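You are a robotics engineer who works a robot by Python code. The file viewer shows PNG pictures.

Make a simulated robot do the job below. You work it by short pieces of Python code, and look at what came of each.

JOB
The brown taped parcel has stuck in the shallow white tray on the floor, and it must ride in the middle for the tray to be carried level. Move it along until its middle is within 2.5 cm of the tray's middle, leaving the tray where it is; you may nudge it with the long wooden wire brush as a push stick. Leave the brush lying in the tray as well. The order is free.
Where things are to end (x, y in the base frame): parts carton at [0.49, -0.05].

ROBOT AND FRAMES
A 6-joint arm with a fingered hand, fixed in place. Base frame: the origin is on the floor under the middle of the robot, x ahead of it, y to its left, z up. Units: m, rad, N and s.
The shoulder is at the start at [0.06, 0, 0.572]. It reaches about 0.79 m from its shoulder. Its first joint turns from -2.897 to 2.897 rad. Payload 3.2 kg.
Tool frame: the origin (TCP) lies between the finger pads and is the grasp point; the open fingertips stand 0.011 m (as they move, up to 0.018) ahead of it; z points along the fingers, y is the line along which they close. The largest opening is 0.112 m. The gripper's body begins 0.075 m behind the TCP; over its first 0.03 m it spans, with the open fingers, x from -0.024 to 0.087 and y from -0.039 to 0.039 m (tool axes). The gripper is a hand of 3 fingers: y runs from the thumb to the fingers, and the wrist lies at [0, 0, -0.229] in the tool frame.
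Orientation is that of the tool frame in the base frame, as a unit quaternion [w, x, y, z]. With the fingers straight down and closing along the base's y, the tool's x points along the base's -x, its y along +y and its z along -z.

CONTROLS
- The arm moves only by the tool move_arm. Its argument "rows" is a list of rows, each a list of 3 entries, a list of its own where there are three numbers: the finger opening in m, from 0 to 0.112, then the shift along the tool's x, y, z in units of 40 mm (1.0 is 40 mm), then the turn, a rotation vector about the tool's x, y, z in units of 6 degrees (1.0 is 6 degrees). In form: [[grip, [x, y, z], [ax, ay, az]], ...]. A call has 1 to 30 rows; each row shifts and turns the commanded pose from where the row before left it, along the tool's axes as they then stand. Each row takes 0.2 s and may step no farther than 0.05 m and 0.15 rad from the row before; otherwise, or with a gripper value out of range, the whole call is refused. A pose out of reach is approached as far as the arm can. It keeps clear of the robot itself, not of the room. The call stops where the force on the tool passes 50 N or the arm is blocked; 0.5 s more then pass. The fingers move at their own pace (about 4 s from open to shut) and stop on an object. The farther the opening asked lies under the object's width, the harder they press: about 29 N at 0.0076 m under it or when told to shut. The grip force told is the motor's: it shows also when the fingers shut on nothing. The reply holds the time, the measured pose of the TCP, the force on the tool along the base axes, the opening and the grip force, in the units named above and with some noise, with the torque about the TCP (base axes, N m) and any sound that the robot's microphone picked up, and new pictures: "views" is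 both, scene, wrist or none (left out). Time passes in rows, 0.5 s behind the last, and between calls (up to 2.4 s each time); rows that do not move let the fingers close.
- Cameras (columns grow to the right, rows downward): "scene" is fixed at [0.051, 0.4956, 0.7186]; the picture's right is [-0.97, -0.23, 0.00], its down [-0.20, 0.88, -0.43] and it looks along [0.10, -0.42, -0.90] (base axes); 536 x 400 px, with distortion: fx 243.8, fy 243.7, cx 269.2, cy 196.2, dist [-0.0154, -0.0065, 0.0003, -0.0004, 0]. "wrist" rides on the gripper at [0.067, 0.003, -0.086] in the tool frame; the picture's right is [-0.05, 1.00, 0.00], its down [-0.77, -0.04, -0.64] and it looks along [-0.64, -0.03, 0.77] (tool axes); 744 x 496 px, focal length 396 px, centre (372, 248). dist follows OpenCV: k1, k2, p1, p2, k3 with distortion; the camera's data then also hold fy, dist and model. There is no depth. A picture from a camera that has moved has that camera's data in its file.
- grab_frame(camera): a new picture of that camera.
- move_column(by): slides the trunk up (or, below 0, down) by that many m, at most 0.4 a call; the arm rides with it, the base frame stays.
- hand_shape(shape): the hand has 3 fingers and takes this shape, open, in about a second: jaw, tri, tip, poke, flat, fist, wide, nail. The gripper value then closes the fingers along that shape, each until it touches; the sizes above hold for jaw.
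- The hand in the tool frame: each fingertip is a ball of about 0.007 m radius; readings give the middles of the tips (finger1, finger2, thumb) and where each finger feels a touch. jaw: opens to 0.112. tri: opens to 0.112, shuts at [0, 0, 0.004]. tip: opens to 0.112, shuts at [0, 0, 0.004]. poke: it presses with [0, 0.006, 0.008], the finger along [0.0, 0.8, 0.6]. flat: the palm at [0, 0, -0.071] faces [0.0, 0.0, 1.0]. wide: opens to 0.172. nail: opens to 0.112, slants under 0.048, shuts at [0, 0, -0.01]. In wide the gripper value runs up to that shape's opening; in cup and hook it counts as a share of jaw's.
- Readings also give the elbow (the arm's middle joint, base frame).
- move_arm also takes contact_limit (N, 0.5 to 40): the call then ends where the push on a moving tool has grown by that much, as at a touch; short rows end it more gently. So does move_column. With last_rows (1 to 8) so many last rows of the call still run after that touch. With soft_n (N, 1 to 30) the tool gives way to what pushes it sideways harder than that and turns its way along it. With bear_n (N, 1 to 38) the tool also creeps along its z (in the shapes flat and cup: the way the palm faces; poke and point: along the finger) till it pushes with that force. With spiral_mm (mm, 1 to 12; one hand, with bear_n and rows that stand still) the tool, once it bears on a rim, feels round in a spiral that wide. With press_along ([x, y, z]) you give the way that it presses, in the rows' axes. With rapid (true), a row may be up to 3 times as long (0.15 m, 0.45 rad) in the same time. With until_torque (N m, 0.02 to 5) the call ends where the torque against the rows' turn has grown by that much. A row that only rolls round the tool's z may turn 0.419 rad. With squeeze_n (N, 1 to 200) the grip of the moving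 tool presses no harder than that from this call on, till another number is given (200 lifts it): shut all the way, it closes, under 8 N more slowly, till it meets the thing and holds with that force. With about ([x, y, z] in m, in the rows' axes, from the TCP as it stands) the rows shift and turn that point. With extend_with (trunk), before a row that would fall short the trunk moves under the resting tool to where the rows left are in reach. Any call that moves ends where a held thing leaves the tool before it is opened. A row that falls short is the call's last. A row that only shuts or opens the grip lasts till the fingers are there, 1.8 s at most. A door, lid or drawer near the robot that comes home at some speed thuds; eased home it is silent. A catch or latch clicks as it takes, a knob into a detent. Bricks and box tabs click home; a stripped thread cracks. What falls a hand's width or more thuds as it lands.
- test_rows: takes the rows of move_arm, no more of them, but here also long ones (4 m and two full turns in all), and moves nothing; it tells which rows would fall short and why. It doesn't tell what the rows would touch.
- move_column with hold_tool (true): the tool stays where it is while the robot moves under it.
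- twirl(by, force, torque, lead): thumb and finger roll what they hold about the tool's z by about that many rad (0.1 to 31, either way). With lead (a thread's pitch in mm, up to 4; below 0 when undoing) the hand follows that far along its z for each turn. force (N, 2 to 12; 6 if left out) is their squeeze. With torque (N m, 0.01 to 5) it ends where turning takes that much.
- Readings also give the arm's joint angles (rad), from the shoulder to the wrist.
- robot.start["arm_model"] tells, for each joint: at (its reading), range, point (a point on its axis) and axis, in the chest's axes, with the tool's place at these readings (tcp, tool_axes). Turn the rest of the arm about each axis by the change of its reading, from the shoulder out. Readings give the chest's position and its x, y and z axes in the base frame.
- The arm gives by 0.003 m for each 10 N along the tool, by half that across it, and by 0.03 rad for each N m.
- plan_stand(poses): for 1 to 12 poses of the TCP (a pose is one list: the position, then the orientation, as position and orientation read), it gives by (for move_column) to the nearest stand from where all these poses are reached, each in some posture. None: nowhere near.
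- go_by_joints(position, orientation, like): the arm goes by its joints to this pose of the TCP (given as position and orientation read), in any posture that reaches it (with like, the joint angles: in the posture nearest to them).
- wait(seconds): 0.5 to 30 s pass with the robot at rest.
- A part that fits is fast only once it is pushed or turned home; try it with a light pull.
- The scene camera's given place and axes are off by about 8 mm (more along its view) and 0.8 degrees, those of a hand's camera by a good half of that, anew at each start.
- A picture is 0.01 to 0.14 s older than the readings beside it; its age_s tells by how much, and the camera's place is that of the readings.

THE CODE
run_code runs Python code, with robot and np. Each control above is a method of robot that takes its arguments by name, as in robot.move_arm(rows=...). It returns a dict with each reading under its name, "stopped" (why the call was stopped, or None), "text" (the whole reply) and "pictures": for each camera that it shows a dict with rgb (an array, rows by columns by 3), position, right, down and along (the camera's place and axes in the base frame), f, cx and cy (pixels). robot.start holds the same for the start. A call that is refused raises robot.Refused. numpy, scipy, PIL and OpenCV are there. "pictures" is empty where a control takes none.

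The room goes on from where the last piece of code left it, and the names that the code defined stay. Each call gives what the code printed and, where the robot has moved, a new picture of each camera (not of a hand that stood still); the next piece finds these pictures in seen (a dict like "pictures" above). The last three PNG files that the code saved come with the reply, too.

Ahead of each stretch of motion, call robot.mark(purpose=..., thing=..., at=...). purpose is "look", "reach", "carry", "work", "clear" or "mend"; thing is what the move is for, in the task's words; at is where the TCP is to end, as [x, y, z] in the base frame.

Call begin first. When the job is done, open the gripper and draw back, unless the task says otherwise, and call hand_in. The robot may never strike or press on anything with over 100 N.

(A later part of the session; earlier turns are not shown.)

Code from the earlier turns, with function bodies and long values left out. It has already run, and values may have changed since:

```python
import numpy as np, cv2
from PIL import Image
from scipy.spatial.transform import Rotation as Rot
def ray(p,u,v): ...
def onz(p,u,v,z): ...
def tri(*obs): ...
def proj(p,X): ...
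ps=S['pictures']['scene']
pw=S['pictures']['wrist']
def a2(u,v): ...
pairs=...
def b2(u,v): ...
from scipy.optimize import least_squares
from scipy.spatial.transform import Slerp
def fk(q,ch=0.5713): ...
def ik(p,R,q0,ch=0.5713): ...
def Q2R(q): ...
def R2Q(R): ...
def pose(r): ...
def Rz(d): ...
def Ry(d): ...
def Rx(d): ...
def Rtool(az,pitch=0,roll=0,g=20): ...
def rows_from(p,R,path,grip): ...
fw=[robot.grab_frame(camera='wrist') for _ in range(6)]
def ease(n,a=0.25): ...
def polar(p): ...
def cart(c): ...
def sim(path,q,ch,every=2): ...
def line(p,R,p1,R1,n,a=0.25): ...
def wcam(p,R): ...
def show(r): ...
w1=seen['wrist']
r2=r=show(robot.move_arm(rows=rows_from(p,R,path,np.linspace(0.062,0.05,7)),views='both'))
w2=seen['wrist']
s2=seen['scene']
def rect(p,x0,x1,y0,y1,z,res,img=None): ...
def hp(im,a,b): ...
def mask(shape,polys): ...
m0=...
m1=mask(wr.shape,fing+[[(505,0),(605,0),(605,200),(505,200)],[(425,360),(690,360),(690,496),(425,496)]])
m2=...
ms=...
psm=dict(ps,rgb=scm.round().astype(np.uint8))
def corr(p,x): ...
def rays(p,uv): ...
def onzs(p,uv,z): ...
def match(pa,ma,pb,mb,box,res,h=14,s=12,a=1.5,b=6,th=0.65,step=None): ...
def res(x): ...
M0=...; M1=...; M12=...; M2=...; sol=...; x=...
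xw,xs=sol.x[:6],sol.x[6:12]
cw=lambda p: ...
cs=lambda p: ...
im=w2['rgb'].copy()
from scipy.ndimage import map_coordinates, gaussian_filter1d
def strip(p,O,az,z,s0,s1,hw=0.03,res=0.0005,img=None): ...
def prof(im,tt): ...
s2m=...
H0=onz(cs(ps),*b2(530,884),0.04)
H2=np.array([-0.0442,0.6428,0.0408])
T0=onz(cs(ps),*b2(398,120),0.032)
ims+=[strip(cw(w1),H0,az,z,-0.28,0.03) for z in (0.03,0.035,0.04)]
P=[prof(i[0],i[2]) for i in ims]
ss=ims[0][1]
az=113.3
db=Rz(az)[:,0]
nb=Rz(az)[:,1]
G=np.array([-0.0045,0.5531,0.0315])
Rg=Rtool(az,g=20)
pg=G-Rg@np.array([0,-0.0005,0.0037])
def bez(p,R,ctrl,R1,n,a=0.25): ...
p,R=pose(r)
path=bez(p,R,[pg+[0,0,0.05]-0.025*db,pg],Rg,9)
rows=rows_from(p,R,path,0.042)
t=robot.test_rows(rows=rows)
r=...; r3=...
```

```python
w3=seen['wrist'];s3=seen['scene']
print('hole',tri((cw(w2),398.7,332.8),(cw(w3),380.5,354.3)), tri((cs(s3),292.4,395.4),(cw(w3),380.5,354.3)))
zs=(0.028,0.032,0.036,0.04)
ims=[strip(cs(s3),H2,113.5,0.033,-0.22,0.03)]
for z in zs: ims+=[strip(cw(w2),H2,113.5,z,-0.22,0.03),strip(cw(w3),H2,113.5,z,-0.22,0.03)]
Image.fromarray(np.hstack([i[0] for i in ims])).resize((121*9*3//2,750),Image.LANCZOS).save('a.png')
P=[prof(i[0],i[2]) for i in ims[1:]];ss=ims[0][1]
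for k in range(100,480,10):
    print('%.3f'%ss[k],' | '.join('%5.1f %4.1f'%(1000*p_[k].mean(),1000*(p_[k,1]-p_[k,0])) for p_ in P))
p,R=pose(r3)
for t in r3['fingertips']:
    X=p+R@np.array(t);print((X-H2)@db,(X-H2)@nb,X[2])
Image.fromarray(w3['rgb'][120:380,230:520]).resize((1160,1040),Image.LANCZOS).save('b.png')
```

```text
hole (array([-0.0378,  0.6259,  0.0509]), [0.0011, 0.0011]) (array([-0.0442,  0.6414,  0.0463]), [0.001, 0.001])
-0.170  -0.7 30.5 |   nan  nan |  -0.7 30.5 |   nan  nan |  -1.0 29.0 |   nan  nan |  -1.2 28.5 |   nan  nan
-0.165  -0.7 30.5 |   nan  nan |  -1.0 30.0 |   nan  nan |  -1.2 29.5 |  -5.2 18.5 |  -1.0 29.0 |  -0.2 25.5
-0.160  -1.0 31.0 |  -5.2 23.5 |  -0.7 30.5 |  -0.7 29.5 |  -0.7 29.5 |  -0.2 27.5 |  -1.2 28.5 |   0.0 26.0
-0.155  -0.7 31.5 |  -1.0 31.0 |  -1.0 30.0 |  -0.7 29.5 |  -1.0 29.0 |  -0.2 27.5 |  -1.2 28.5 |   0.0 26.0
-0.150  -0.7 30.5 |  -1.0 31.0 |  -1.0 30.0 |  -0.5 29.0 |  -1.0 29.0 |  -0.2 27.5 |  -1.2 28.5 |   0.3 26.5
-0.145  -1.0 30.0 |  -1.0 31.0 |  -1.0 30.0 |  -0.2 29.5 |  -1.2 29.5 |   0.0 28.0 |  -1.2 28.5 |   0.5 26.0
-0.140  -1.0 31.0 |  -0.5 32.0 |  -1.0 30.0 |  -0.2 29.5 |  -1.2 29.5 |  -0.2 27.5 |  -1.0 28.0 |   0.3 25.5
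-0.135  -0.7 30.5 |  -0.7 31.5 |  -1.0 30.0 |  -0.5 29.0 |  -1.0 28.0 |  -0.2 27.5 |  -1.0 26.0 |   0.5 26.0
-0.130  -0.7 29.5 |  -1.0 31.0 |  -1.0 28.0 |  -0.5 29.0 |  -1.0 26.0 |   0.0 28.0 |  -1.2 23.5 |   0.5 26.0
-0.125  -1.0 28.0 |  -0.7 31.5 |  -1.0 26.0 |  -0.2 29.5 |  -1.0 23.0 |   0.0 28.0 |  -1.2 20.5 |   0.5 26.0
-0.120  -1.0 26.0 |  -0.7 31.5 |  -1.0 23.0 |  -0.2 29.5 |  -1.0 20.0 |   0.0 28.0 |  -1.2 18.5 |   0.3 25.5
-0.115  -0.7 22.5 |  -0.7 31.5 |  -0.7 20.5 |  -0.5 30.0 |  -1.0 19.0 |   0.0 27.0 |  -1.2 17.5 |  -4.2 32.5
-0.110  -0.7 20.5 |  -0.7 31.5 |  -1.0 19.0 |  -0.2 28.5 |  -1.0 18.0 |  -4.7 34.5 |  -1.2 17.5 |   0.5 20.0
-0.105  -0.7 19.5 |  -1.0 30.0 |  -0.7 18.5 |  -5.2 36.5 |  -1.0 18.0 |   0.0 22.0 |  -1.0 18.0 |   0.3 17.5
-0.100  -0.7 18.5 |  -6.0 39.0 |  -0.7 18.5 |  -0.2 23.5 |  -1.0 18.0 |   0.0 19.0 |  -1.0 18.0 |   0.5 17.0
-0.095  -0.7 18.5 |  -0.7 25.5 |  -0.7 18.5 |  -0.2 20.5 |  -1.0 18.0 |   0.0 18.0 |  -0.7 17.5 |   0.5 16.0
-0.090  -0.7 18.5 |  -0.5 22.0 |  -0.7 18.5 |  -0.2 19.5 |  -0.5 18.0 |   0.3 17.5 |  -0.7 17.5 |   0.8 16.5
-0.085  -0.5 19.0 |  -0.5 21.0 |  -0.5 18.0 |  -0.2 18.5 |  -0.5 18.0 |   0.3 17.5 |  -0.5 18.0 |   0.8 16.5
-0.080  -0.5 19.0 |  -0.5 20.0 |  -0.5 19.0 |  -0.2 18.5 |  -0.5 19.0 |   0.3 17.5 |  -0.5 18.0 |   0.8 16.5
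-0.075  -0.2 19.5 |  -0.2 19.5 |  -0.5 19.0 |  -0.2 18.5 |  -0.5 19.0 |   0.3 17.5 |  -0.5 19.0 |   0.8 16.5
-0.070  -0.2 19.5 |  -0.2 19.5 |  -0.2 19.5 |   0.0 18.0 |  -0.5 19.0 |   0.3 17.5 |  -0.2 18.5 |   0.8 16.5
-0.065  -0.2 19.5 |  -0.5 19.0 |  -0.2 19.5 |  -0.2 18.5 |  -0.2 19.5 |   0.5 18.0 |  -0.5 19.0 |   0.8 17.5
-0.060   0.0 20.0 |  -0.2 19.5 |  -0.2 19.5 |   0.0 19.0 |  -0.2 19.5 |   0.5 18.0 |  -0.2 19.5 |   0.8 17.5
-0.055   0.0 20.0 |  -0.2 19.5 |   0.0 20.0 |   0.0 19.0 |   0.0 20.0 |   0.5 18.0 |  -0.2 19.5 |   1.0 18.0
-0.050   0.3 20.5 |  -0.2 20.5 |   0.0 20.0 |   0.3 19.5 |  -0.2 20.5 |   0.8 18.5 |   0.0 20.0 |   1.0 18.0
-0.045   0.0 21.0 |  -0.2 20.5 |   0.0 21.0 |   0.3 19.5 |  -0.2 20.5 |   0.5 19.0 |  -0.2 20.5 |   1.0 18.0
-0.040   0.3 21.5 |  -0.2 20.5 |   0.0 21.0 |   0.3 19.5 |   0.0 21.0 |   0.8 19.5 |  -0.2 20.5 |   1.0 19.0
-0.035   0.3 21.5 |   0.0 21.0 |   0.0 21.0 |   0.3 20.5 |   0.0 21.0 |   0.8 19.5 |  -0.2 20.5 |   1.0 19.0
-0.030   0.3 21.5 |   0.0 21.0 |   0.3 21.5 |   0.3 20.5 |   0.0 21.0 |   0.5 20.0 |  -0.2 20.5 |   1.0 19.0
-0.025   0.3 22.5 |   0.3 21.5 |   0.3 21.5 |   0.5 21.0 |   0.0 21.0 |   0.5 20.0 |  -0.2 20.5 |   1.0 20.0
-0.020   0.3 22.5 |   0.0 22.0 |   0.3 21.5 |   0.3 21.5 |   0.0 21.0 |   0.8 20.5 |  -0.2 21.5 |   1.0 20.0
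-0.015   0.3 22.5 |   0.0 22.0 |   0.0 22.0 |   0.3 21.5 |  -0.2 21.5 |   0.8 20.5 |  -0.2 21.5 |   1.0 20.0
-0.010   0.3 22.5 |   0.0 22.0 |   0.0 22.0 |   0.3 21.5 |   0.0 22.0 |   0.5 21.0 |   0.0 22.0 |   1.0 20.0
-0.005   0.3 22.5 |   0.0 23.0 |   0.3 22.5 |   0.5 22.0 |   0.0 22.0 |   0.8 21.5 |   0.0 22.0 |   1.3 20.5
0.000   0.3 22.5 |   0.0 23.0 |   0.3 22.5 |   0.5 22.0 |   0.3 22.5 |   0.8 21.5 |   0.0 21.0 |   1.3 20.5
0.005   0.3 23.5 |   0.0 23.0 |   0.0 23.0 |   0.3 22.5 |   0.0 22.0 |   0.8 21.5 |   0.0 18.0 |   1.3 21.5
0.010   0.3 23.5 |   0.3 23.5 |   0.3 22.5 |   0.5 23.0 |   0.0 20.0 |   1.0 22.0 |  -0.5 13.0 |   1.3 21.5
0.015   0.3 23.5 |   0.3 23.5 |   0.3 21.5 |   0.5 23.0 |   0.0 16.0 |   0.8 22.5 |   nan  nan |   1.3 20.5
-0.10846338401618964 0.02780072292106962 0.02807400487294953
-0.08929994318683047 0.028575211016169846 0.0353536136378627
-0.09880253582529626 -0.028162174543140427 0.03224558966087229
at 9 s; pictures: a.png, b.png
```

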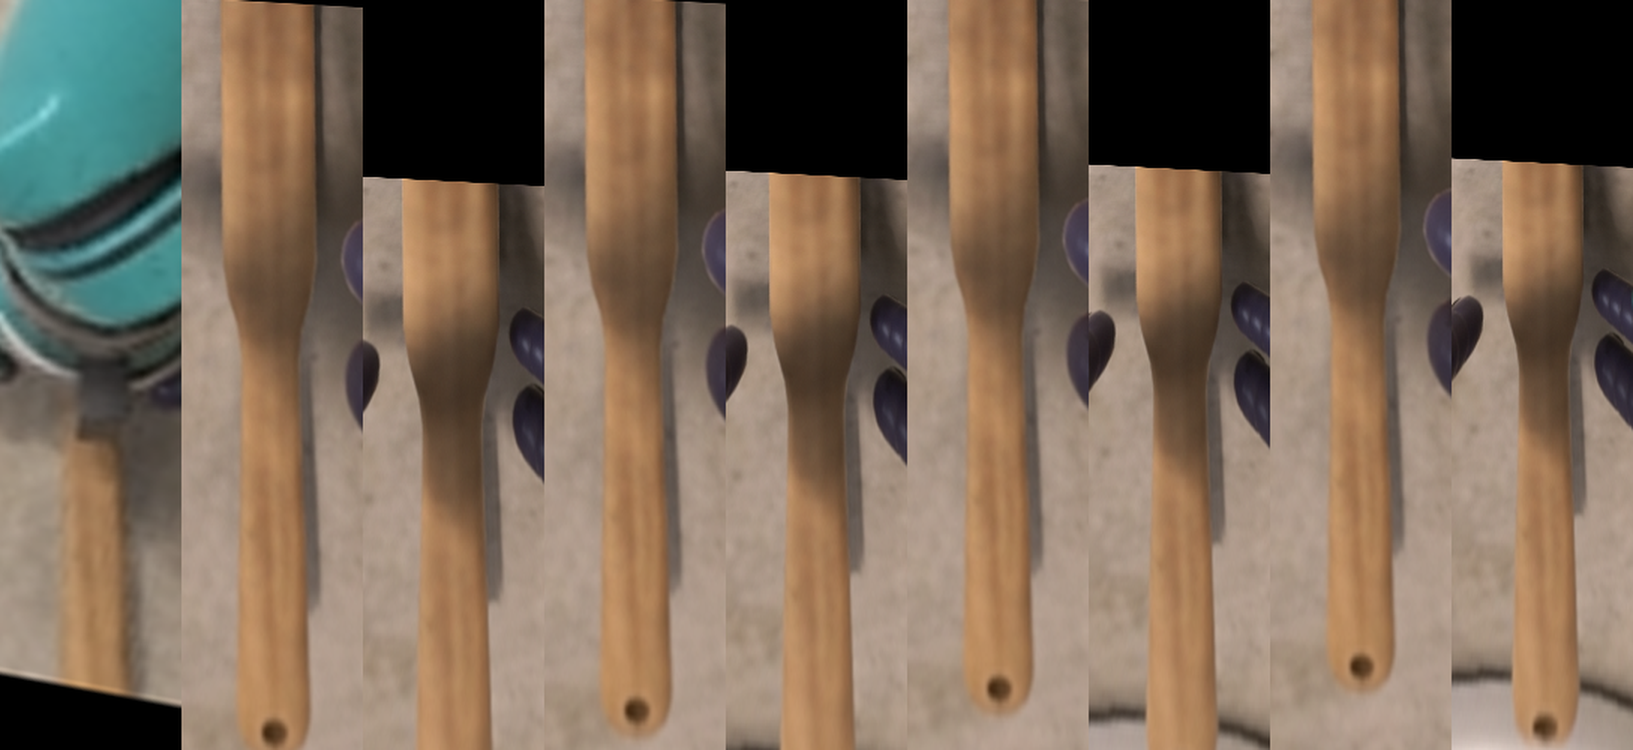

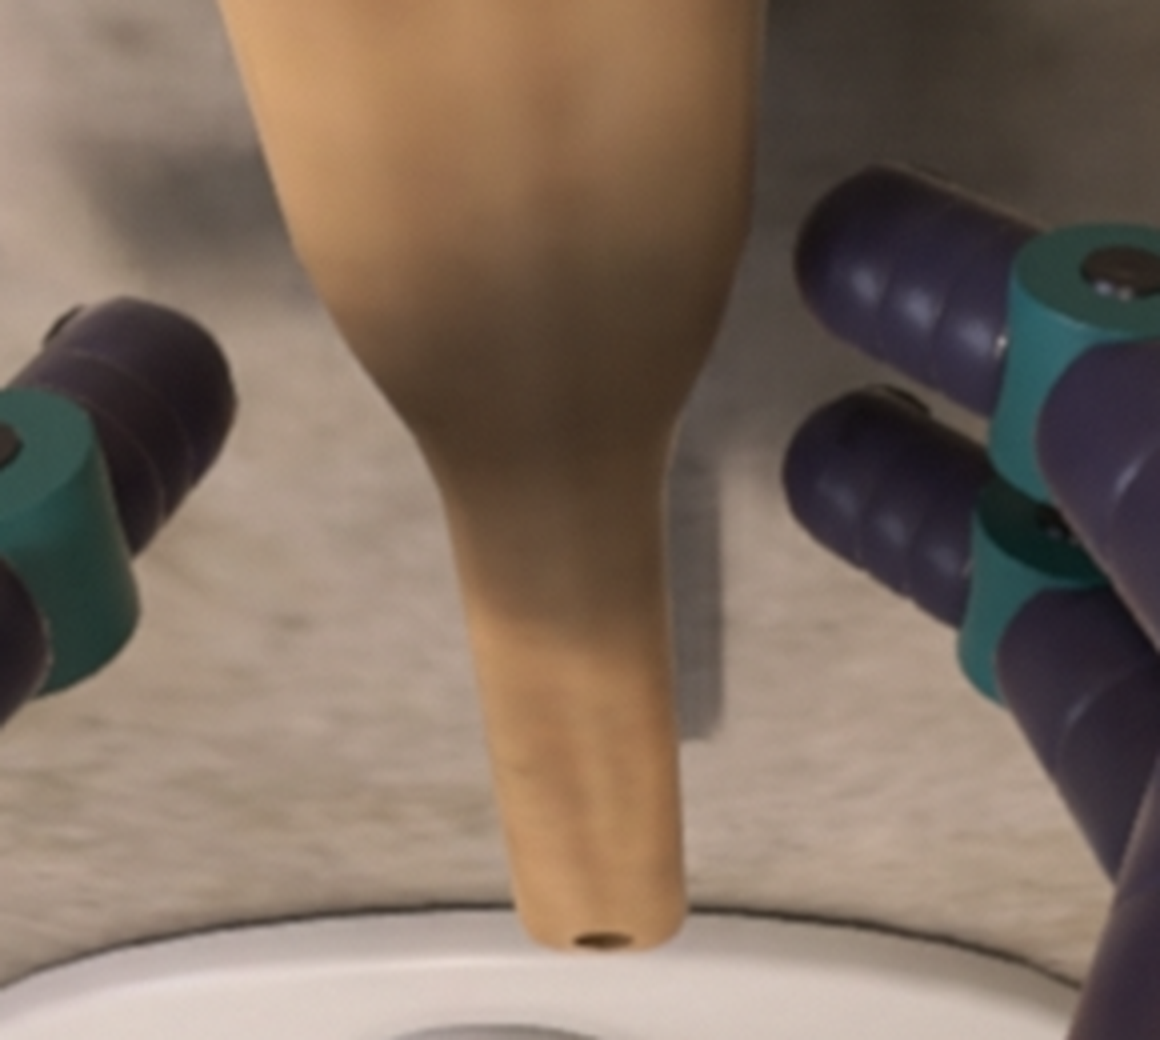

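```python
r=show(robot.wait(seconds=0.5))
w4=robot.grab_frame(camera='wrist')['pictures']['wrist']
ims=[strip(cw(w),H2,113.5,0.030,-0.16,0.06) for w in (w2,w3,w4)]
Image.fromarray(np.hstack([i[0] for i in ims])).resize((121*3*2,880),Image.LANCZOS).save('a.png')
Image.fromarray(np.clip(abs(w4['rgb'].astype(int)-w3['rgb'])*5,0,255).astype(np.uint8)).save('b.png')
print(w3['position'],w4['position'])
```

```text
clock: 9.5
position: [-0.0053, 0.5504, 0.0356]
orientation: [-0.095, 0.824, -0.54, -0.145]
force: [0.2, 0.5, -0.2]
mean force: [-0.11, 0.26, 0.0]
ft_torque: [-0.04, 0.02, 0.0]
width: 0.0415
finger_force: 0.1
shape: jaw
fingertips: [[0.0099, 0.0268, 0.0042], [-0.0106, 0.0275, 0.0039], [-0.0004, -0.0292, 0.0035]]
joint angles: [-1.641, 1.796, 0.0, 0.616, 0.161, 0.48, -2.271]
elbow: [0.0412, 0.2782, 0.4259]
trunk travel left (down, up): [-0.005, 0.585]
chest position: [0.0001, 0.0009, 0.5212]
chest axes: [[1.0, 0.0, 0.0001], [0.0, 1.0, -0.0002], [-0.0001, 0.0002, 1.0]]
[0.0298 0.4634 0.0939] [0.0299 0.4636 0.0939]
at 10 s; pictures: scene, wrist, a.png, b.png
```

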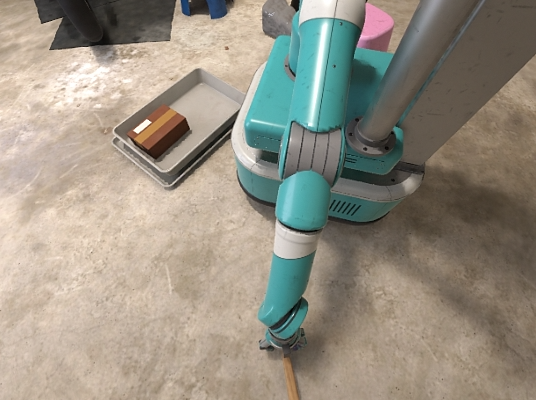

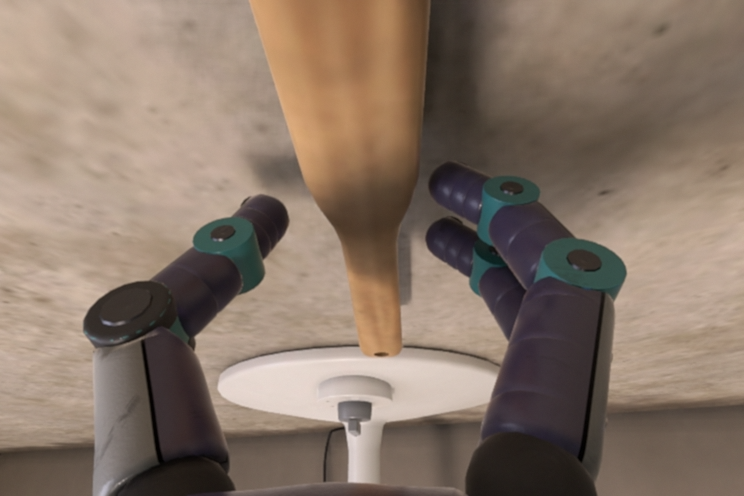

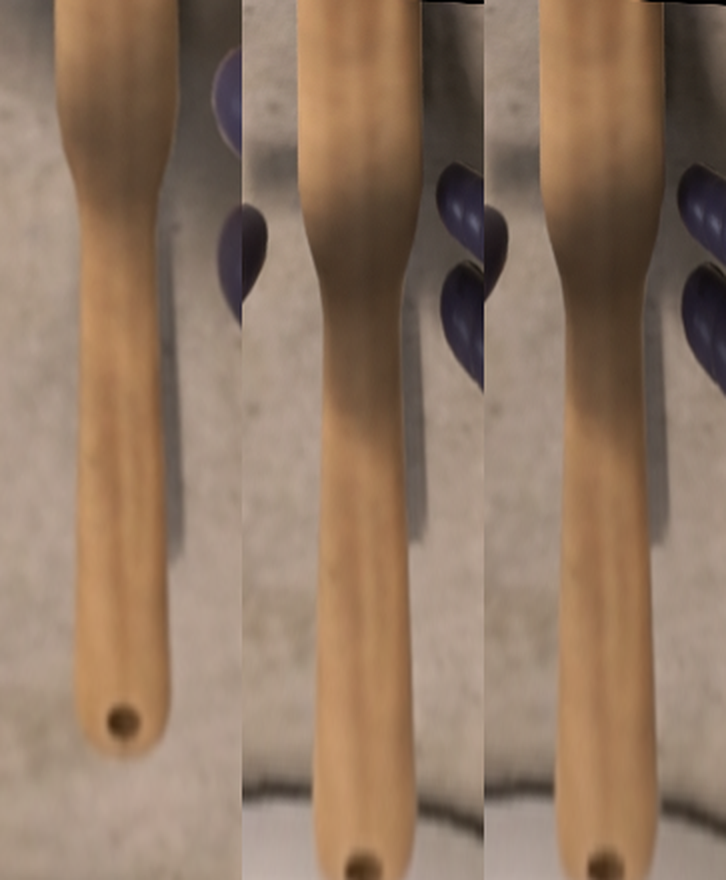

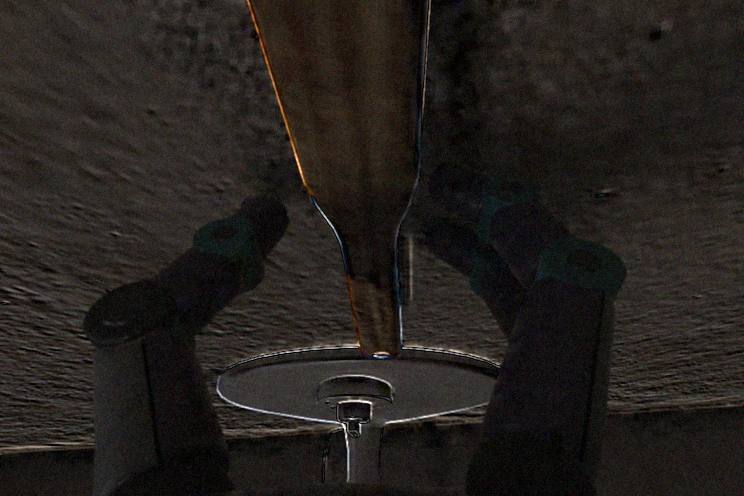

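```python
H4=H2+0.0195*db
G=H4-0.0995*db-0.0003*nb;G[2]=0.0313
for g,ro in [(21,-4),(22,-3),(23,-2),(24,0)]:
    Rg=Rtool(az,roll=ro,g=g);pg=G-Rg@np.array([0,-0.0007,0.0037])
    print(g,ro,pg,ik(pg,Rg,r['joint angles'],0.5208))
Rg=Rtool(az,roll=-3,g=22.5);pg=G-Rg@np.array([0,-0.0007,0.0037])
p,R=pose(r)
rows=rows_from(p,R,line(p,R,pg,Rg,4),[0.04,0.037,0.033,0.030])
t=robot.test_rows(rows=rows);print(t['text'])
if 'every row is in reach' in t['text']:
    robot.mark(purpose='reach',thing='wire brush',at=[float(v) for v in pg])
    r5=r=show(robot.move_arm(rows=rows,views='wrist'))
    p,R=pose(r)
    for t in r['fingertips']:
        X=p+R@np.array(t);print((X-H4)@db,(X-H4)@nb,X[2])
    if np.linalg.norm(p-pg)<0.003 and abs(p[2]-pg[2])<0.0015:
        r6=r=show(robot.move_arm(rows=[[0.0,[0,0,0],[0,0,0]]]*2,views='wrist'))
```

```text
21 -4 [-0.0126  0.5679  0.0347] (array([-1.6811,  1.932 ,  0.    ,  0.3147, -0.0716,  0.6099, -2.1016]), np.float64(2.691345324482511e-10))
22 -3 [-0.0125  0.5678  0.0347] (array([-1.6712,  1.8923,  0.    ,  0.4079,  0.0127,  0.5376, -2.1452]), np.float64(5.2685968995898705e-12))
23 -2 [-0.0125  0.5678  0.0347] (array([-1.6614,  1.8718,  0.    ,  0.4609,  0.0972,  0.4925, -2.2039]), np.float64(1.4255130499064584e-10))
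24 0 [-0.0123  0.5678  0.0347] (array([-1.6443,  1.871 ,  0.    ,  0.4696,  0.2054,  0.49  , -2.304 ]), np.float64(1.7919271380640407e-10))
every row is in reach
fingertips at the last pose, as now bent (base frame): [[-0.033, 0.551, 0.026], [-0.041, 0.568, 0.034], [0.015, 0.582, 0.033]]
clock: 10.8
position: [-0.012, 0.57, 0.0351]
orientation: [-0.128, 0.82, -0.536, -0.152]
force: [0.1, 0.4, -0.3]
ft_torque: [0.02, 0.03, -0.05]
width: 0.03
finger_force: 0.1
shape: jaw
fingertips: [[0.01, 0.0212, 0.0038], [-0.0103, 0.0213, 0.0038], [0.0006, -0.0218, 0.0027]]
joint angles: [-1.667, 1.904, 0.0, 0.393, 0.033, 0.531, -2.157]
elbow: [0.0319, 0.2671, 0.394]
joints allow a turn about the tool's z of: [5.061, -0.873]
trunk travel left (down, up): [-0.005, 0.585]
chest position: [0.0001, 0.0009, 0.5211]
chest axes: [[1.0, 0.0, 0.0001], [0.0, 1.0, -0.0002], [-0.0001, 0.0002, 1.0]]
-0.10678044798255935 0.020076430237361158 0.026735532994923858
-0.0880628557808904 0.020485467643941574 0.034583107815977836
-0.09867782406247035 -0.022683588633733365 0.03340623548815834
clock: 12.1
position: [-0.012, 0.5699, 0.0348]
orientation: [-0.129, 0.82, -0.538, -0.15]
force: [-0.2, -0.1, 0.1]
mean force: [-0.17, -0.05, -0.21]
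ft_torque: [-0.02, -0.01, -0.03]
width: 0.0167
finger_force: 28.7
shape: jaw
fingertips: [[0.0108, 0.0145, 0.0043], [-0.01, 0.0138, 0.0043], [-0.0004, -0.0126, 0.0016]]
touch: [[0.0095, 0.01, 0.0037], [-0.0102, 0.01, 0.0042], [0.0003, -0.0087, 0.0027]]
joint angles: [-1.665, 1.904, 0.0, 0.391, 0.033, 0.531, -2.159]
elbow: [0.0322, 0.2701, 0.391]
joints allow a turn about the tool's z of: [5.061, -0.873]
trunk travel left (down, up): [-0.005, 0.585]
chest position: [0.0001, 0.0009, 0.5211]
chest axes: [[1.0, 0.0, 0.0001], [0.0, 1.0, -0.0003], [-0.0001, 0.0003, 1.0]]
at 12 s; pictures: scene, wrist
```

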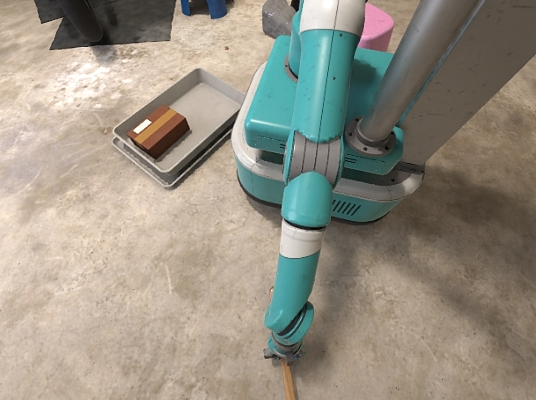

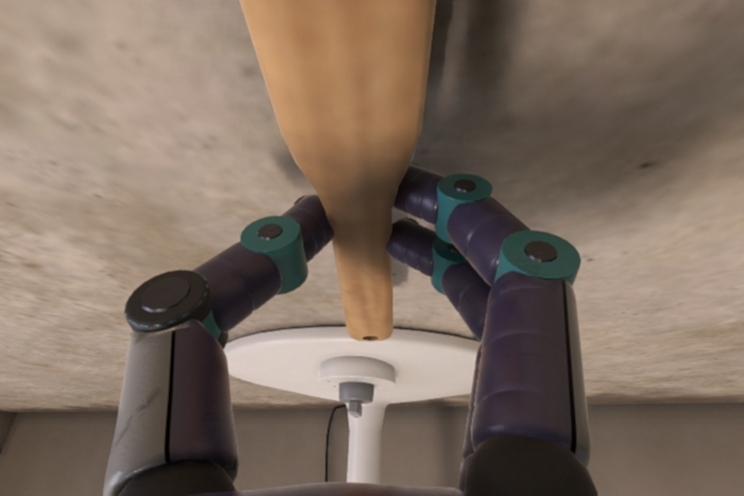

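```python
w6=seen['wrist']
print('hole predicted',proj(cw(w6),H4),proj(cw(w4),H4))
pwm=dict(pw,rgb=np.mean([f['pictures']['wrist']['rgb'].astype(float) for f in fw],0).round().astype(np.uint8))
def c2(u,v): return ((u+.5)/2-.5,(v+.5)/2-.5)
def boxpts(x):
    cx,cy,a,L,W,z0,z1=x;u=Rz(a)[:,0];v=-Rz(a)[:,1]
    return np.array([[cx,cy,0]+u*L/2*i+v*W/2*j+[0,0,z] for z in (z1,z0) for i,j in ((-1,1),(-1,-1),(1,-1),(1,1))])
ow=np.array([c2(482,422),c2(525,181),c2(950,327),c2(840,521),c2(558,136),c2(926,267)])
osn=np.array([v[0] for v in list(pairs.values())[:6]])
f=lambda x:np.r_[(proj(cw(pw),boxpts(x)[:6])-ow).ravel(),(proj(cs(ps),boxpts(x)[:6])-osn).ravel()]
so=least_squares(f,[.555,.02,68,.168,.106,.01,.068]);bx0=so.x;print(bx0,so.fun.round(1))
def rrect(cx,cy,a,L,W,rad,z,n=8):
    u=Rz(a)[:,0];v=-Rz(a)[:,1];P=[]
    for k,(i,j) in enumerate(((1,1),(-1,1),(-1,-1),(1,-1))):
        for t in np.linspace(k*np.pi/2,(k+1)*np.pi/2,n):
            P.append(np.array([cx,cy,z])+u*(i*(L/2-rad)+rad*np.cos(t))+v*(j*(W/2-rad)+rad*np.sin(t)))
    return np.array(P)
def pdist(poly,q):
    a=poly;b=np.roll(poly,-1,0);d=b-a;t=np.clip(((q-a)*d).sum(1)/((d*d).sum(1)+1e-12),0,1)
    e=q-(a+t[:,None]*d);k=np.argmin((e*e).sum(1));return np.linalg.norm(e[k])*np.sign(d[k,0]*e[k,1]-d[k,1]*e[k,0])
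rw=[c2(*q) for q in [(5,372),(200,426),(400,482),(600,542),(770,592),(815,597),(848,578),(900,502),(1000,355),(1100,205),(1160,105),(1155,60),(1100,25)]]
rs_=[a2(*q) for q in [(200,607),(300,681),(400,760),(458,792),(520,740),(700,579),(880,420),(141,546),(200,494),(300,421),(450,307),(600,194),(650,171),(750,221),(880,298)]]
f=lambda x:np.r_[[pdist(proj(cw(pw),rrect(*x)),np.array(q)) for q in rw],[pdist(proj(cs(ps),rrect(*x)),np.array(q)) for q in rs_]]
so=least_squares(f,[.49,-.053,66,.42,.28,.02,.06]);tr0=so.x;print(tr0,so.fun.round(1))
fwp=[c2(*q) for q in [(10,30),(35,170),(58,257),(250,335),(440,390),(945,260),(990,178),(1032,92)]]
fsp=[a2(*q) for q in [(670,265),(560,342),(500,390),(760,315),(860,378)]]
f=lambda x:np.r_[[pdist(proj(cw(pw),rrect(*tr0[:3],*x)),np.array(q)) for q in fwp],[pdist(proj(cs(ps),rrect(*tr0[:3],*x)),np.array(q)) for q in fsp]]
so=least_squares(f,[.36,.23,.01,.01]);fl0=so.x;print(fl0,so.fun.round(1))
def overlay(p,polys,crop,k,name,pts=()):
    x0,y0,x1,y1=crop
    im=np.array(Image.fromarray(p['rgb'][y0:y1,x0:x1]).resize(((x1-x0)*k,(y1-y0)*k),Image.LANCZOS))
    T=lambda P:((proj(p,P)-[x0,y0]+.5)*k-.5)
    for P in polys: cv2.polylines(im,[(T(P)*16).astype(np.int32)],True,(0,255,0),1,cv2.LINE_AA,4)
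    for P in pts: cv2.circle(im,tuple(int(v) for v in T(P)[0]),4,(255,0,0),-1)
    Image.fromarray(im).save(name)
pl=[rrect(*tr0),rrect(*tr0[:3],*fl0),boxpts(bx0)[:4],boxpts(bx0)[4:]]
overlay(cw(pwm),pl,(0,0,620,320),2,'a.png');overlay(cs(psm),pl,(100,55,260,200),7,'b.png')
U=Rz(tr0[2])[:,0];V=-Rz(tr0[2])[:,1];TC=np.array([*tr0[:2],0])
print([( (P-TC)@U,(P-TC)@V) for P in boxpts(bx0)[:4]])
```

```text
hole predicted [[379.8058 334.1145]] [[378.9608 354.2374]]
[ 0.5486  0.0366 56.7512  0.1287  0.078  -0.0746  0.0887] [  33.7  -16.3   55.8   18.5   -6.8   29.9   -8.5   -1.8   24.3   48.
 -127.   -84.2    0.1    4.6   -8.8    3.7   -6.1   -6.7    3.6   -4.9
  -11.1    9.9   34.7   -8.5]
[ 0.4903 -0.0558 65.6021  0.4128  0.2756  0.0219  0.0633] [-0.1  0.6  0.9 -0.6 -1.4 -0.4 -0.4 -0.5 -0.4  0.6  0.6 -0.3  0.1 -0.3
  0.4  0.4 -0.8  0.2  0.4  0.3  0.3  0.9  0.9  0.4  0.   0.2 -0.1  0. ]
[0.3664 0.2265 0.0149 0.0179] [-1.9 -0.7  1.  -1.3  0.9  0.8  2.  -0.7  0.8  1.2  1.5  0.4  0.7]
[(np.float64(0.038681709329486794), np.float64(0.04360978521867057)), (np.float64(0.050680247902122985), np.float64(-0.03344331689087814)), (np.float64(0.17781165860419795), np.float64(-0.013646694907589142)), (np.float64(0.16581312003156176), np.float64(0.06340640720195957))]
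at 12 s; pictures: a.png, b.png
```

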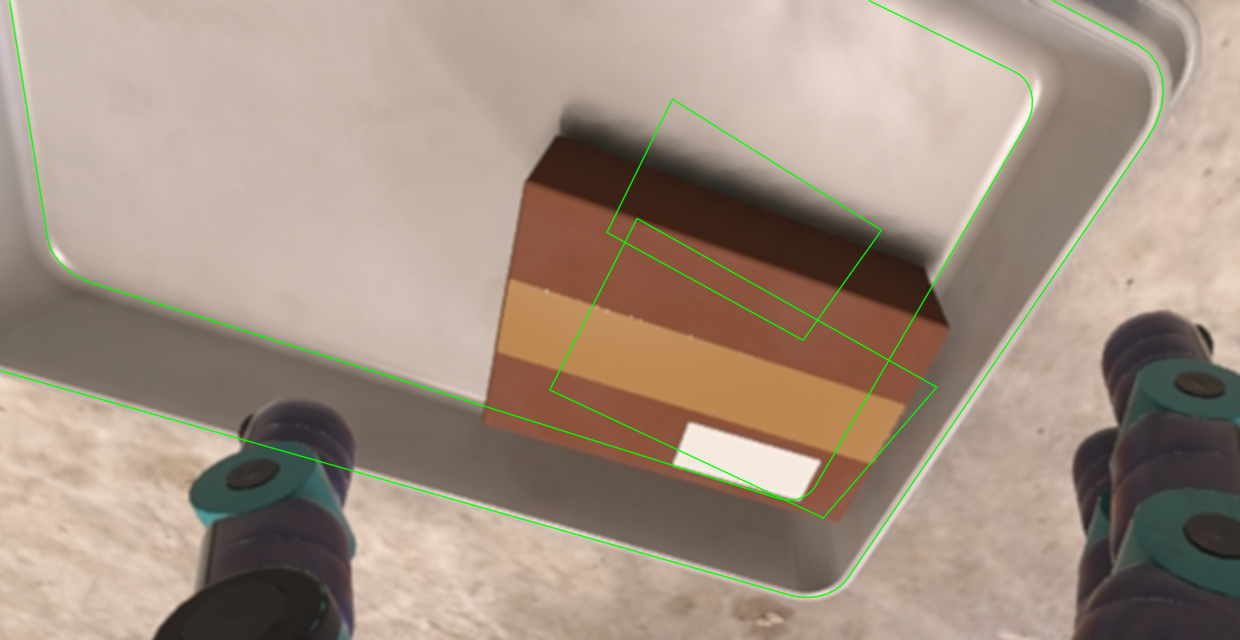

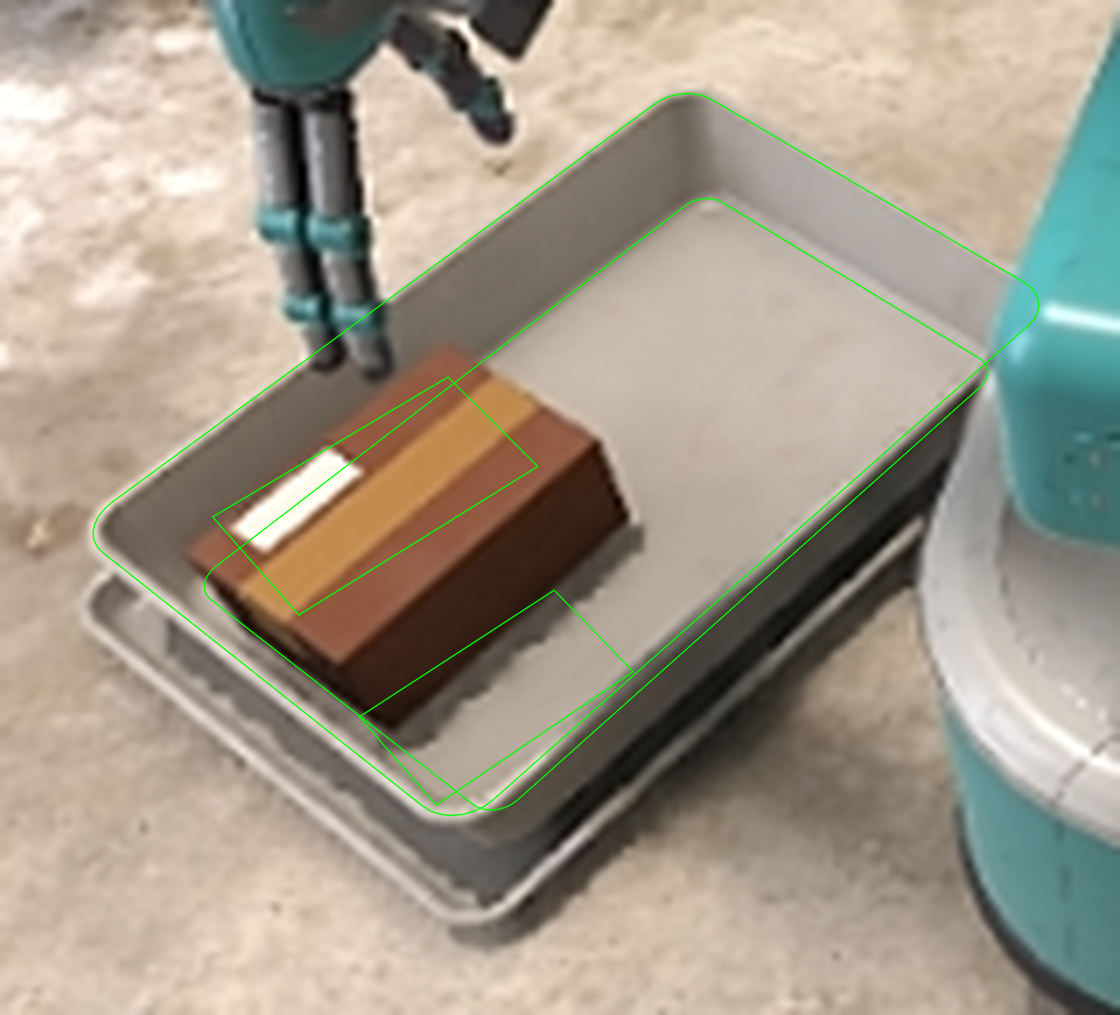

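```python
ix=[0,1,2,3,5,6]
f=lambda x:np.r_[(proj(cw(pw),boxpts(x)[ix])-ow).ravel(),(proj(cs(ps),boxpts(x)[ix])-osn).ravel()]
so=least_squares(f,[.555,.02,68,.168,.106,.01,.068]);bx0=so.x;print(bx0,so.fun.round(1))
uv_=lambda P:np.array([(P-TC)@U,(P-TC)@V,P[2]])
print([uv_(P) for P in boxpts(bx0)[:4]],uv_(np.array([*bx0[:2],0])))
# brush in the tool frame
p6,R6=pose(r6)
o,d=ray(cw(w6),370.5,338.3);Hh=o+d*np.linalg.norm(H4-o);print('hole now',Hh,H4)
Gc=p6+R6@np.array([0,0.0006,0.0033])
ax=Hh-[0,0,0.0065]-Gc;print(np.linalg.norm(ax),np.degrees(np.arctan2(ax[1],ax[0])),ax[2])
tipT=R6.T@(Gc+ax*(1+0.012/np.linalg.norm(ax))-p6);print('tip in tool',tipT)
Rb=Rz(np.degrees(np.arctan2(ax[1],ax[0])))@Ry(-np.degrees((Hh[2]-H4[2])/0.1))
RBT=Rb.T@R6   # tool in brush frame
def Rbr(az,pit=0,roll=0): return Rz(az)@Ry(pit)@Rx(roll)@RBT
pc=np.array([*bx0[:2],0]);tgt=np.array([0.49,-0.054,0]);dp=(tgt-pc)/np.linalg.norm(tgt-pc);ub=Rz(bx0[2])[:,0]
con=pc-dp*(bx0[3]/2)/(-dp@ub);print('contact',con,uv_(con),'dir',np.degrees(np.arctan2(dp[1],dp[0]))%360)
for a,pit,ro in [(240,35,25),(240,35,35),(246,35,25),(246,35,30),(246,40,20),(246,40,25),(246,30,30),(246,45,15),(246,45,20),(240,40,25)]:
    R=Rbr(a,pit,ro);p=con+[0,0,0.058]+0.008*U-R@tipT
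    print(a,pit,ro,p,R[:,2],*ik(p,R,[-.3,1.5,0,1,-.4,0.4,0.9],0.521))
    print('      end',*ik(p+dp*0.105,R,[-.3,1.5,0,1,-.4,0.4,0.9],0.521))
```

```text
[ 0.5551  0.0213 67.8426  0.1682  0.1079  0.0103  0.0683] [ 0.6 -0.   0.4  0.   0.3  0.2 -0.2 -0.1 -0.8 -0.6 -0.5  0.2 -0.4 -0.2
 -0.3 -0.4 -0.2  0.  -0.2  0.4 -0.3 -0.6  0.1  0.3]
[array([0.0151, 0.0843, 0.0683]), array([ 0.0109, -0.0235,  0.0683]), array([ 0.1789, -0.0301,  0.0683]), array([0.1831, 0.0777, 0.0683])] [0.097  0.0271 0.    ]
hole now [-0.0477  0.6629  0.0429] [-0.0519  0.6607  0.0408]
0.09847357877532467 110.7138007635354 0.004699484581165141
tip in tool [-0.1037 -0.0038  0.0411]
contact [0.6131 0.0885 0.    ] [0.1821 0.0522 0.    ] dir 229.17600579655237
240 35 25 [0.6617 0.1752 0.122 ] [ 0.4108 -0.0171 -0.9116] [-0.3377  1.8034  0.      0.2432 -0.445   0.7995  0.9549] 0.007690826531522605
      end [-0.2233  1.3778  0.      1.2707 -0.9596  0.1567  1.753 ] 2.371570899017548e-09
240 35 35 [0.6617 0.1753 0.1219] [ 0.5129 -0.1265 -0.8491] [-0.3979  1.8304  0.      0.2432 -0.7316  0.7762  1.3114] 0.0024562012161414228
      end [-0.2916  1.3895  0.      1.3341 -1.9112  0.3255  2.7431] 4.804147528495051e-10
246 35 25 [0.6531 0.1795 0.122 ] [ 0.4103  0.026  -0.9116] [-0.3345  1.8033  0.      0.2431 -0.3829  0.8032  0.8071] 0.0006337329249045956
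      end [-0.2153  1.3572  0.      1.3324 -1.1095  0.0813  1.8407] 1.1757006032019706e-08
246 35 30 [0.6531 0.1795 0.1219] [ 0.4691 -0.0221 -0.8829] [-0.3631  1.6915  0.      0.5155 -0.5434  0.5956  1.126 ] 2.2056166915599764e-11
      end [-0.2471  1.3573  0.      1.3799 -2.0635  0.1753  2.8084] 6.3174980009070725e-09
246 40 20 [0.6507 0.1741 0.1297] [ 0.3804  0.1455 -0.9133] [-0.2725  1.6419  0.      0.5636 -0.078   0.6022  0.6016] 7.264088606872903e-11
      end [-0.1398  1.3285  0.      1.3634  1.1322  0.1148 -0.4878] 1.2122945955648508e-11
246 40 25 [0.6507 0.1741 0.1297] [ 0.4424  0.0979 -0.8915] [-0.3005  1.587   0.      0.713  -0.2123  0.4335  0.8649] 2.001265415317554e-12
      end [-0.17    1.3206  0.      1.4245 -0.2652 -0.0881  1.0712] 1.7711288464926288e-09
246 30 30 [0.6553 0.1843 0.1137] [ 0.4375 -0.093  -0.8944] [-0.3906  1.8258  0.      0.2432 -0.6055  0.8033  1.0287] 0.009305105432095909
      end [-0.2877  1.4049  0.      1.2714 -1.4045  0.2553  2.1068] 1.429679030132634e-13
246 45 15 [0.648 0.168 0.137] [ 0.3471  0.2631 -0.9001] [-0.2089  1.5968  0.      0.6486  0.2325  0.5976  0.2608] 3.232707691322858e-13
      end [-0.0643  1.3186  0.      1.3646  1.2038  0.2931 -0.7255] 3.6400459725412425e-12
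246 45 20 [0.648  0.1681 0.1369] [ 0.4123  0.2173 -0.8848] [-0.2353  1.5379  0.      0.8035  0.2435  0.4017  0.3901] 6.672494709166884e-10
      end [-0.0915  1.3024  0.      1.4403 -1.2284 -0.2165  2.0197] 1.6332793786953033e-11
240 40 25 [0.6587 0.1701 0.1297] [ 0.4502  0.0511 -0.8915] [-0.3093  1.6445  0.      0.5797 -0.3357  0.5363  1.0227] 5.051310216688237e-13
      end [-0.1826  1.3343  0.      1.3809  0.6501 -0.0615  0.2486] 3.96414809567313e-10
at 12 s; pictures: none, as the robot has not moved
```

```python
azb=np.degrees(np.arctan2(ax[1],ax[0]))
for a,pit,ro in [(-114,55,10),(-114,55,15),(-114,55,20),(-120,55,15),(-120,55,20),(-120,55,10),(-126,55,15),(-120,60,10)]:
    R=Rbr(a,pit,ro);p=con+[0,0,0.057]+0.004*U-R@tipT
    Bm=Rz(a)@Ry(pit)@Rx(ro)
    q,e=ik(p,R,[-.2,1.5,0,.8,.3,0.5,0.2],0.521)
    print(a,pit,ro,p,q,round(e,4),'width axis in uvz',Bm[:,1]@U,Bm[2,1])
    print('      end',*ik(p+dp*0.105,R,q,0.521))
p,R=pose(r);c0=polar(p)
def lift_path(n=10):
    out=[]
    for s in ease(n):
        k=s*s
        out.append((cart([c0[0]-0.045*s,c0[1]-9*k,c0[2]+0.115*s]),Rbr(azb-28*k,-1.2+20*(0.6*s+0.4*k))))
    return out
lp=lift_path();q=sim(lp,r['joint angles'],0.521,1)
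print([round((pp+RR@tipT)[2],3) for pp,RR in lp])
Rh=Rbr(-120,55,12);ph=con+[0,0,0.085]+0.010*U-Rh@tipT
def carry_path(p,n=30):
    c0=polar(p);c1=polar(ph);out=[]
    for s in ease(n,0.12):
        c=c0+(c1-c0)*s;k=s**3
        c[0]=c0[0]+(c1[0]-c0[0])*k-0.04*np.sin(np.pi*s);c[2]+=0.045*np.sin(np.pi*s**1.5)
        out.append((cart(c),Rbr(azb-28+(-120-azb+28)*s,18.8+(55-18.8)*(0.25*s+0.75*k),12*k)))
    return out
cp=carry_path(lp[-1][0]);q=sim(cp,q,0.521,2)
rw_=rows_from(*lp[-1],cp,0);print(max(np.linalg.norm(x[1]) for x in rw_)*.04,max(np.linalg.norm(x[2]) for x in rw_)*np.radians(6))
print([uv_(pp+RR@tipT).round(3).tolist() for pp,RR in cp[18:]])
```

```text
-114 55 10 [0.6403 0.1508 0.1485] [-0.0974  1.5283  0.      0.8327  0.7588  0.6263 -0.3456] 0.0 width axis in uvz -0.13540204395603633 0.0996005029250512
      end [ 0.0699  1.3213  0.      1.3898  1.2862  0.5688 -1.071 ] 6.255218664219201e-10
-114 55 15 [0.6403 0.1508 0.1485] [-0.1207  1.4755  0.      0.9739  0.9894  0.4632 -0.4523] 0.0 width axis in uvz -0.2052993733836302 0.1484525055496845
      end [ 0.0487  1.2983  0.      1.4792  1.6082  0.5094 -1.3096] 2.918577140501004e-11
-114 55 20 [0.6403 0.1508 0.1484] [-0.1474  1.4411  0.      1.0786  1.3147  0.3323 -0.6622] 0.0 width axis in uvz -0.27363425061662355 0.19617469496901105
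      end [ 0.0231  1.2837  0.      1.5547  1.9519  0.4962 -1.5864] 1.032632105215195e-11
-120 55 15 [0.6463 0.1478 0.1485] [-0.1363  1.4678  0.      0.9934  1.0463  0.3774 -0.3678] 0.0 width axis in uvz -0.305292924113023 0.1484525055496845
      end [ 0.0315  1.2927  0.      1.4982  1.7864  0.4652 -1.3554] 6.648413913091856e-10
-120 55 20 [0.6463 0.1478 0.1484] [-0.1661  1.4398  0.      1.0823  1.4072  0.2496 -0.6113] 0.0 width axis in uvz -0.3705608767688186 0.19617469496901105
      end [ 0.0014  1.2809  0.      1.5651  2.1426  0.4654 -1.6459] 3.469349467196615e-11
-120 55 10 [0.6463 0.1478 0.1485] [-0.1095  1.5119  0.      0.873   0.8142  0.5335 -0.2601] 0.0 width axis in uvz -0.23770150796381956 0.0996005029250512
      end [ 0.0574  1.3126  0.      1.4172  1.4387  0.5115 -1.0899] 6.79047538634414e-10
-126 55 15 [0.6519 0.1442 0.1485] [-0.1523  1.4636  0.      1.0042  1.0775  0.2944 -0.2588] 0.0 width axis in uvz -0.4019416216791824 0.14845250554968448
      end [ 0.0134  1.2887  0.      1.5119  1.9764  0.4257 -1.4144] 8.061080420077694e-09
-120 60 10 [0.6422 0.1406 0.1537] [-0.0694  1.4788  0.      0.9882  1.134   0.5493 -0.6079] 0.0 width axis in uvz -0.2458021055956466 0.08682408883346521
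      end [ 0.109   1.314   0.      1.4614  1.5348  0.6257 -1.2834] 6.707738016835566e-14
0 [-0.0118  0.5687  0.0379] [-1.669   1.8638  0.      0.4605  0.0345  0.505  -2.1446] 0.0
1 [-0.0104  0.5653  0.0471] [-1.6698  1.7861  0.      0.59    0.0415  0.4644 -2.1291] 0.0
2 [-0.0059  0.5601  0.0616] [-1.6686  1.699   0.      0.7151  0.01    0.4537 -2.0792] 0.0
3 [0.0018 0.5549 0.077 ] [-1.6636  1.6276  0.      0.7998 -0.0499  0.4792 -2.0063] 0.0
4 [0.0124 0.5499 0.0923] [-1.6538  1.5697  0.      0.8524 -0.1171  0.5339 -1.9292] 0.0
5 [0.0258 0.5449 0.1076] [-1.6382  1.5234  0.      0.8779 -0.1798  0.6152 -1.8596] 0.0
6 [0.042  0.5396 0.123 ] [-1.6157  1.4886  0.      0.8773 -0.2331  0.7218 -1.803 ] 0.0
7 [0.0598 0.5342 0.1375] [-1.5865  1.4672  0.      0.8522 -0.2754  0.8456 -1.7621] 0.0
8 [0.0723 0.5305 0.1467] [-1.5637  1.4602  0.      0.8233 -0.299   0.9349 -1.7422] 0.0
9 [0.0766 0.5292 0.1498] [-1.5553  1.4591  0.      0.8113 -0.3065  0.9665 -1.7365] 0.0
[np.float64(0.039), np.float64(0.047), np.float64(0.057), np.float64(0.068), np.float64(0.079), np.float64(0.089), np.float64(0.098), np.float64(0.107), np.float64(0.112), np.float64(0.114)]
0 [0.0802 0.5284 0.15  ] [-1.5487  1.4564  0.      0.8166 -0.3067  0.9649 -1.7235] 0.0
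2 [0.1082 0.5213 0.1525] [-1.4959  1.4333  0.      0.8593 -0.3072  0.954  -1.6212] 0.0
4 [0.1558 0.5057 0.159 ] [-1.4012  1.3916  0.      0.9279 -0.3043  0.9439 -1.4509] 0.0
6 [0.2022 0.4865 0.1673] [-1.301   1.3516  0.      0.9845 -0.2953  0.9462 -1.29  ] 0.0
8 [0.2466 0.4647 0.1765] [-1.197   1.3164  0.      1.0247 -0.2786  0.9602 -1.1438] 0.0
10 [0.2892 0.4412 0.1862] [-1.0888  1.2876  0.      1.0481 -0.253   0.9826 -1.0114] 0.0
12 [0.3307 0.4163 0.1955] [-0.9763  1.2665  0.      1.0558 -0.2174  1.0081 -0.8898] 0.0
14 [0.3715 0.3902 0.2035] [-0.8598  1.2542  0.      1.0504 -0.1701  1.0295 -0.7755] 0.0
16 [0.4124 0.3626 0.2093] [-0.7403  1.251   0.      1.0363 -0.1084  1.0378 -0.6642] 0.0
18 [0.4537 0.3332 0.212 ] [-0.6195  1.2568  0.      1.019  -0.0281  1.0228 -0.5532] 0.0
20 [0.4956 0.3012 0.211 ] [-0.4996  1.2712  0.      1.0049  0.076   0.9742 -0.4424] 0.0
22 [0.5381 0.266  0.2059] [-0.3836  1.2939  0.      0.9985  0.2119  0.8846 -0.3368] 0.0
24 [0.581  0.2266 0.1969] [-0.2753  1.3264  0.      0.9992  0.3927  0.752  -0.2505] 0.0
26 [0.6225 0.1836 0.1851] [-0.1817  1.3715  0.      0.9981  0.6386  0.5881 -0.2145] 0.0
28 [0.6459 0.1567 0.1774] [-0.1355  1.4058  0.      0.9897  0.8307  0.4861 -0.2386] 0.0
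29 [0.6487 0.1532 0.1765] [-0.1301  1.4107  0.      0.988   0.8586  0.4733 -0.2452] 0.0
0.030842895996534066 0.156522090268244
[[0.3, -0.108, 0.152], [0.284, -0.09, 0.15], [0.269, -0.073, 0.146], [0.255, -0.057, 0.14], [0.243, -0.041, 0.134], [0.231, -0.025, 0.126], [0.221, -0.008, 0.118], [0.211, 0.009, 0.108], [0.203, 0.027, 0.098], [0.197, 0.041, 0.091], [0.193, 0.049, 0.087], [0.192, 0.052, 0.085]]
at 12 s; pictures: none, as the robot has not moved
```

```python
Rh=Rbr(-114,55,11);ph=con+[0,0,0.085]+0.010*U-Rh@tipT
robot.mark(purpose='carry',thing='wire brush',at=[float(v) for v in ph])
p,R=pose(r)
rows=rows_from(p,R,lp,0.0)
t=robot.test_rows(rows=rows);print(t['text'])
if 'every row is in reach' in t['text']:
    r7=r=show(robot.move_arm(rows=rows))
```

```text
every row is in reach
fingertips at the last pose, as now bent (base frame): [[0.063, 0.52, 0.145], [0.064, 0.54, 0.146], [0.09, 0.528, 0.149]]
clock: 14.6
position: [0.0793, 0.5283, 0.1499]
orientation: [0.029, -0.681, 0.732, 0.003]
force: [-0.2, 0.2, -0.6]
ft_torque: [0.06, 0.0, -0.01]
width: 0.0163
finger_force: 28.5
shape: jaw
fingertips: [[0.0108, 0.0145, 0.0043], [-0.01, 0.0138, 0.0043], [-0.0004, -0.0126, 0.0016]]
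touch: [[0.0092, 0.0102, 0.0036], [-0.0105, 0.0101, 0.0037], [0.0, -0.009, 0.002]]
joint angles: [-1.552, 1.454, 0.0, 0.822, -0.305, 0.96, -1.738]
elbow: [0.0661, 0.2996, 0.5254]
joints allow a turn about the tool's z of: [4.712, -1.222]
trunk travel left (down, up): [-0.005, 0.585]
chest position: [0.0001, 0.001, 0.5211]
chest axes: [[1.0, 0.0, 0.0], [0.0, 1.0, -0.0003], [0.0, 0.0003, 1.0]]
at 15 s; pictures: scene, wrist
```

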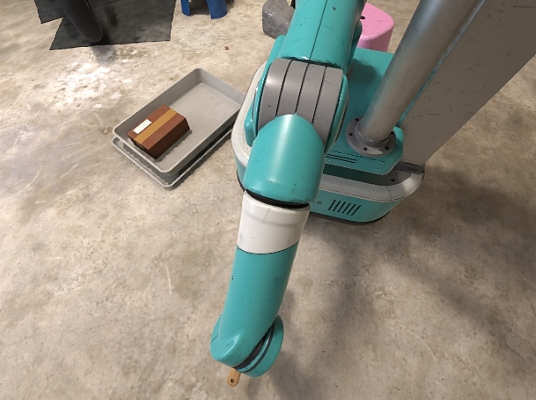

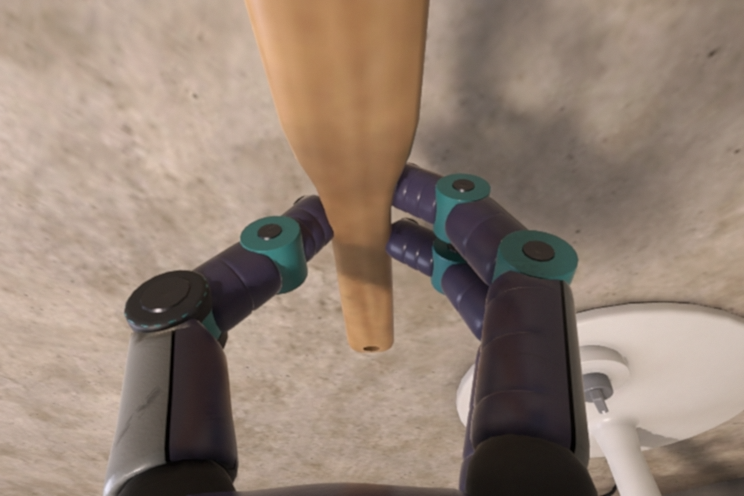

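```python
w7=seen['wrist'];s7=seen['scene']
def carry_path(p,n=30):
    c0=polar(p);c1=polar(ph);out=[]
    for s in ease(n,0.09):
        c=c0+(c1-c0)*s;k=s**3
        c[0]=c0[0]+(c1[0]-c0[0])*k-0.03*np.sin(np.pi*s);c[2]+=0.04*np.sin(np.pi*s**1.5)
        out.append((cart(c),Rbr(azb-28+(-114-azb+28)*s,18.8+(55-18.8)*(0.35*s+0.65*k),11*k)))
    return out
p,R=pose(r)
rows=rows_from(p,R,carry_path(p),0.0)
print(max(np.linalg.norm(x[2]) for x in rows)*np.radians(6))
t=robot.test_rows(rows=rows);print(t['text'])
if 'every row is in reach' in t['text']:
    r8=r=show(robot.move_arm(rows=rows))
```

```text
0.14724550536757375
every row is in reach
fingertips at the last pose, as now bent (base frame): [[0.658, 0.16, 0.181], [0.651, 0.144, 0.17], [0.63, 0.164, 0.174]]
clock: 21.0
position: [0.6407, 0.1579, 0.1761]
orientation: [-0.098, 0.817, 0.497, 0.276]
force: [-0.2, -0.6, -0.9]
ft_torque: [0.0, 0.0, 0.01]
width: 0.0162
finger_force: 29.0
shape: jaw
fingertips: [[0.01, 0.0135, 0.0037], [-0.01, 0.0138, 0.0043], [0.0006, -0.0142, 0.0029]]
touch: [[0.009, 0.0108, 0.0037], [-0.0097, 0.0093, 0.0042], [0.0002, -0.0089, 0.0038]]
joint angles: [-0.115, 1.429, 0.0, 0.946, 0.794, 0.585, -0.34]
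elbow: [0.3568, 0.0343, 0.53]
joints allow a turn about the tool's z of: [3.316, -2.618]
trunk travel left (down, up): [-0.005, 0.585]
chest position: [0.0002, 0.0009, 0.5212]
chest axes: [[1.0, 0.0, -0.0001], [0.0, 1.0, -0.0001], [0.0001, 0.0001, 1.0]]
at 21 s; pictures: scene, wrist
```

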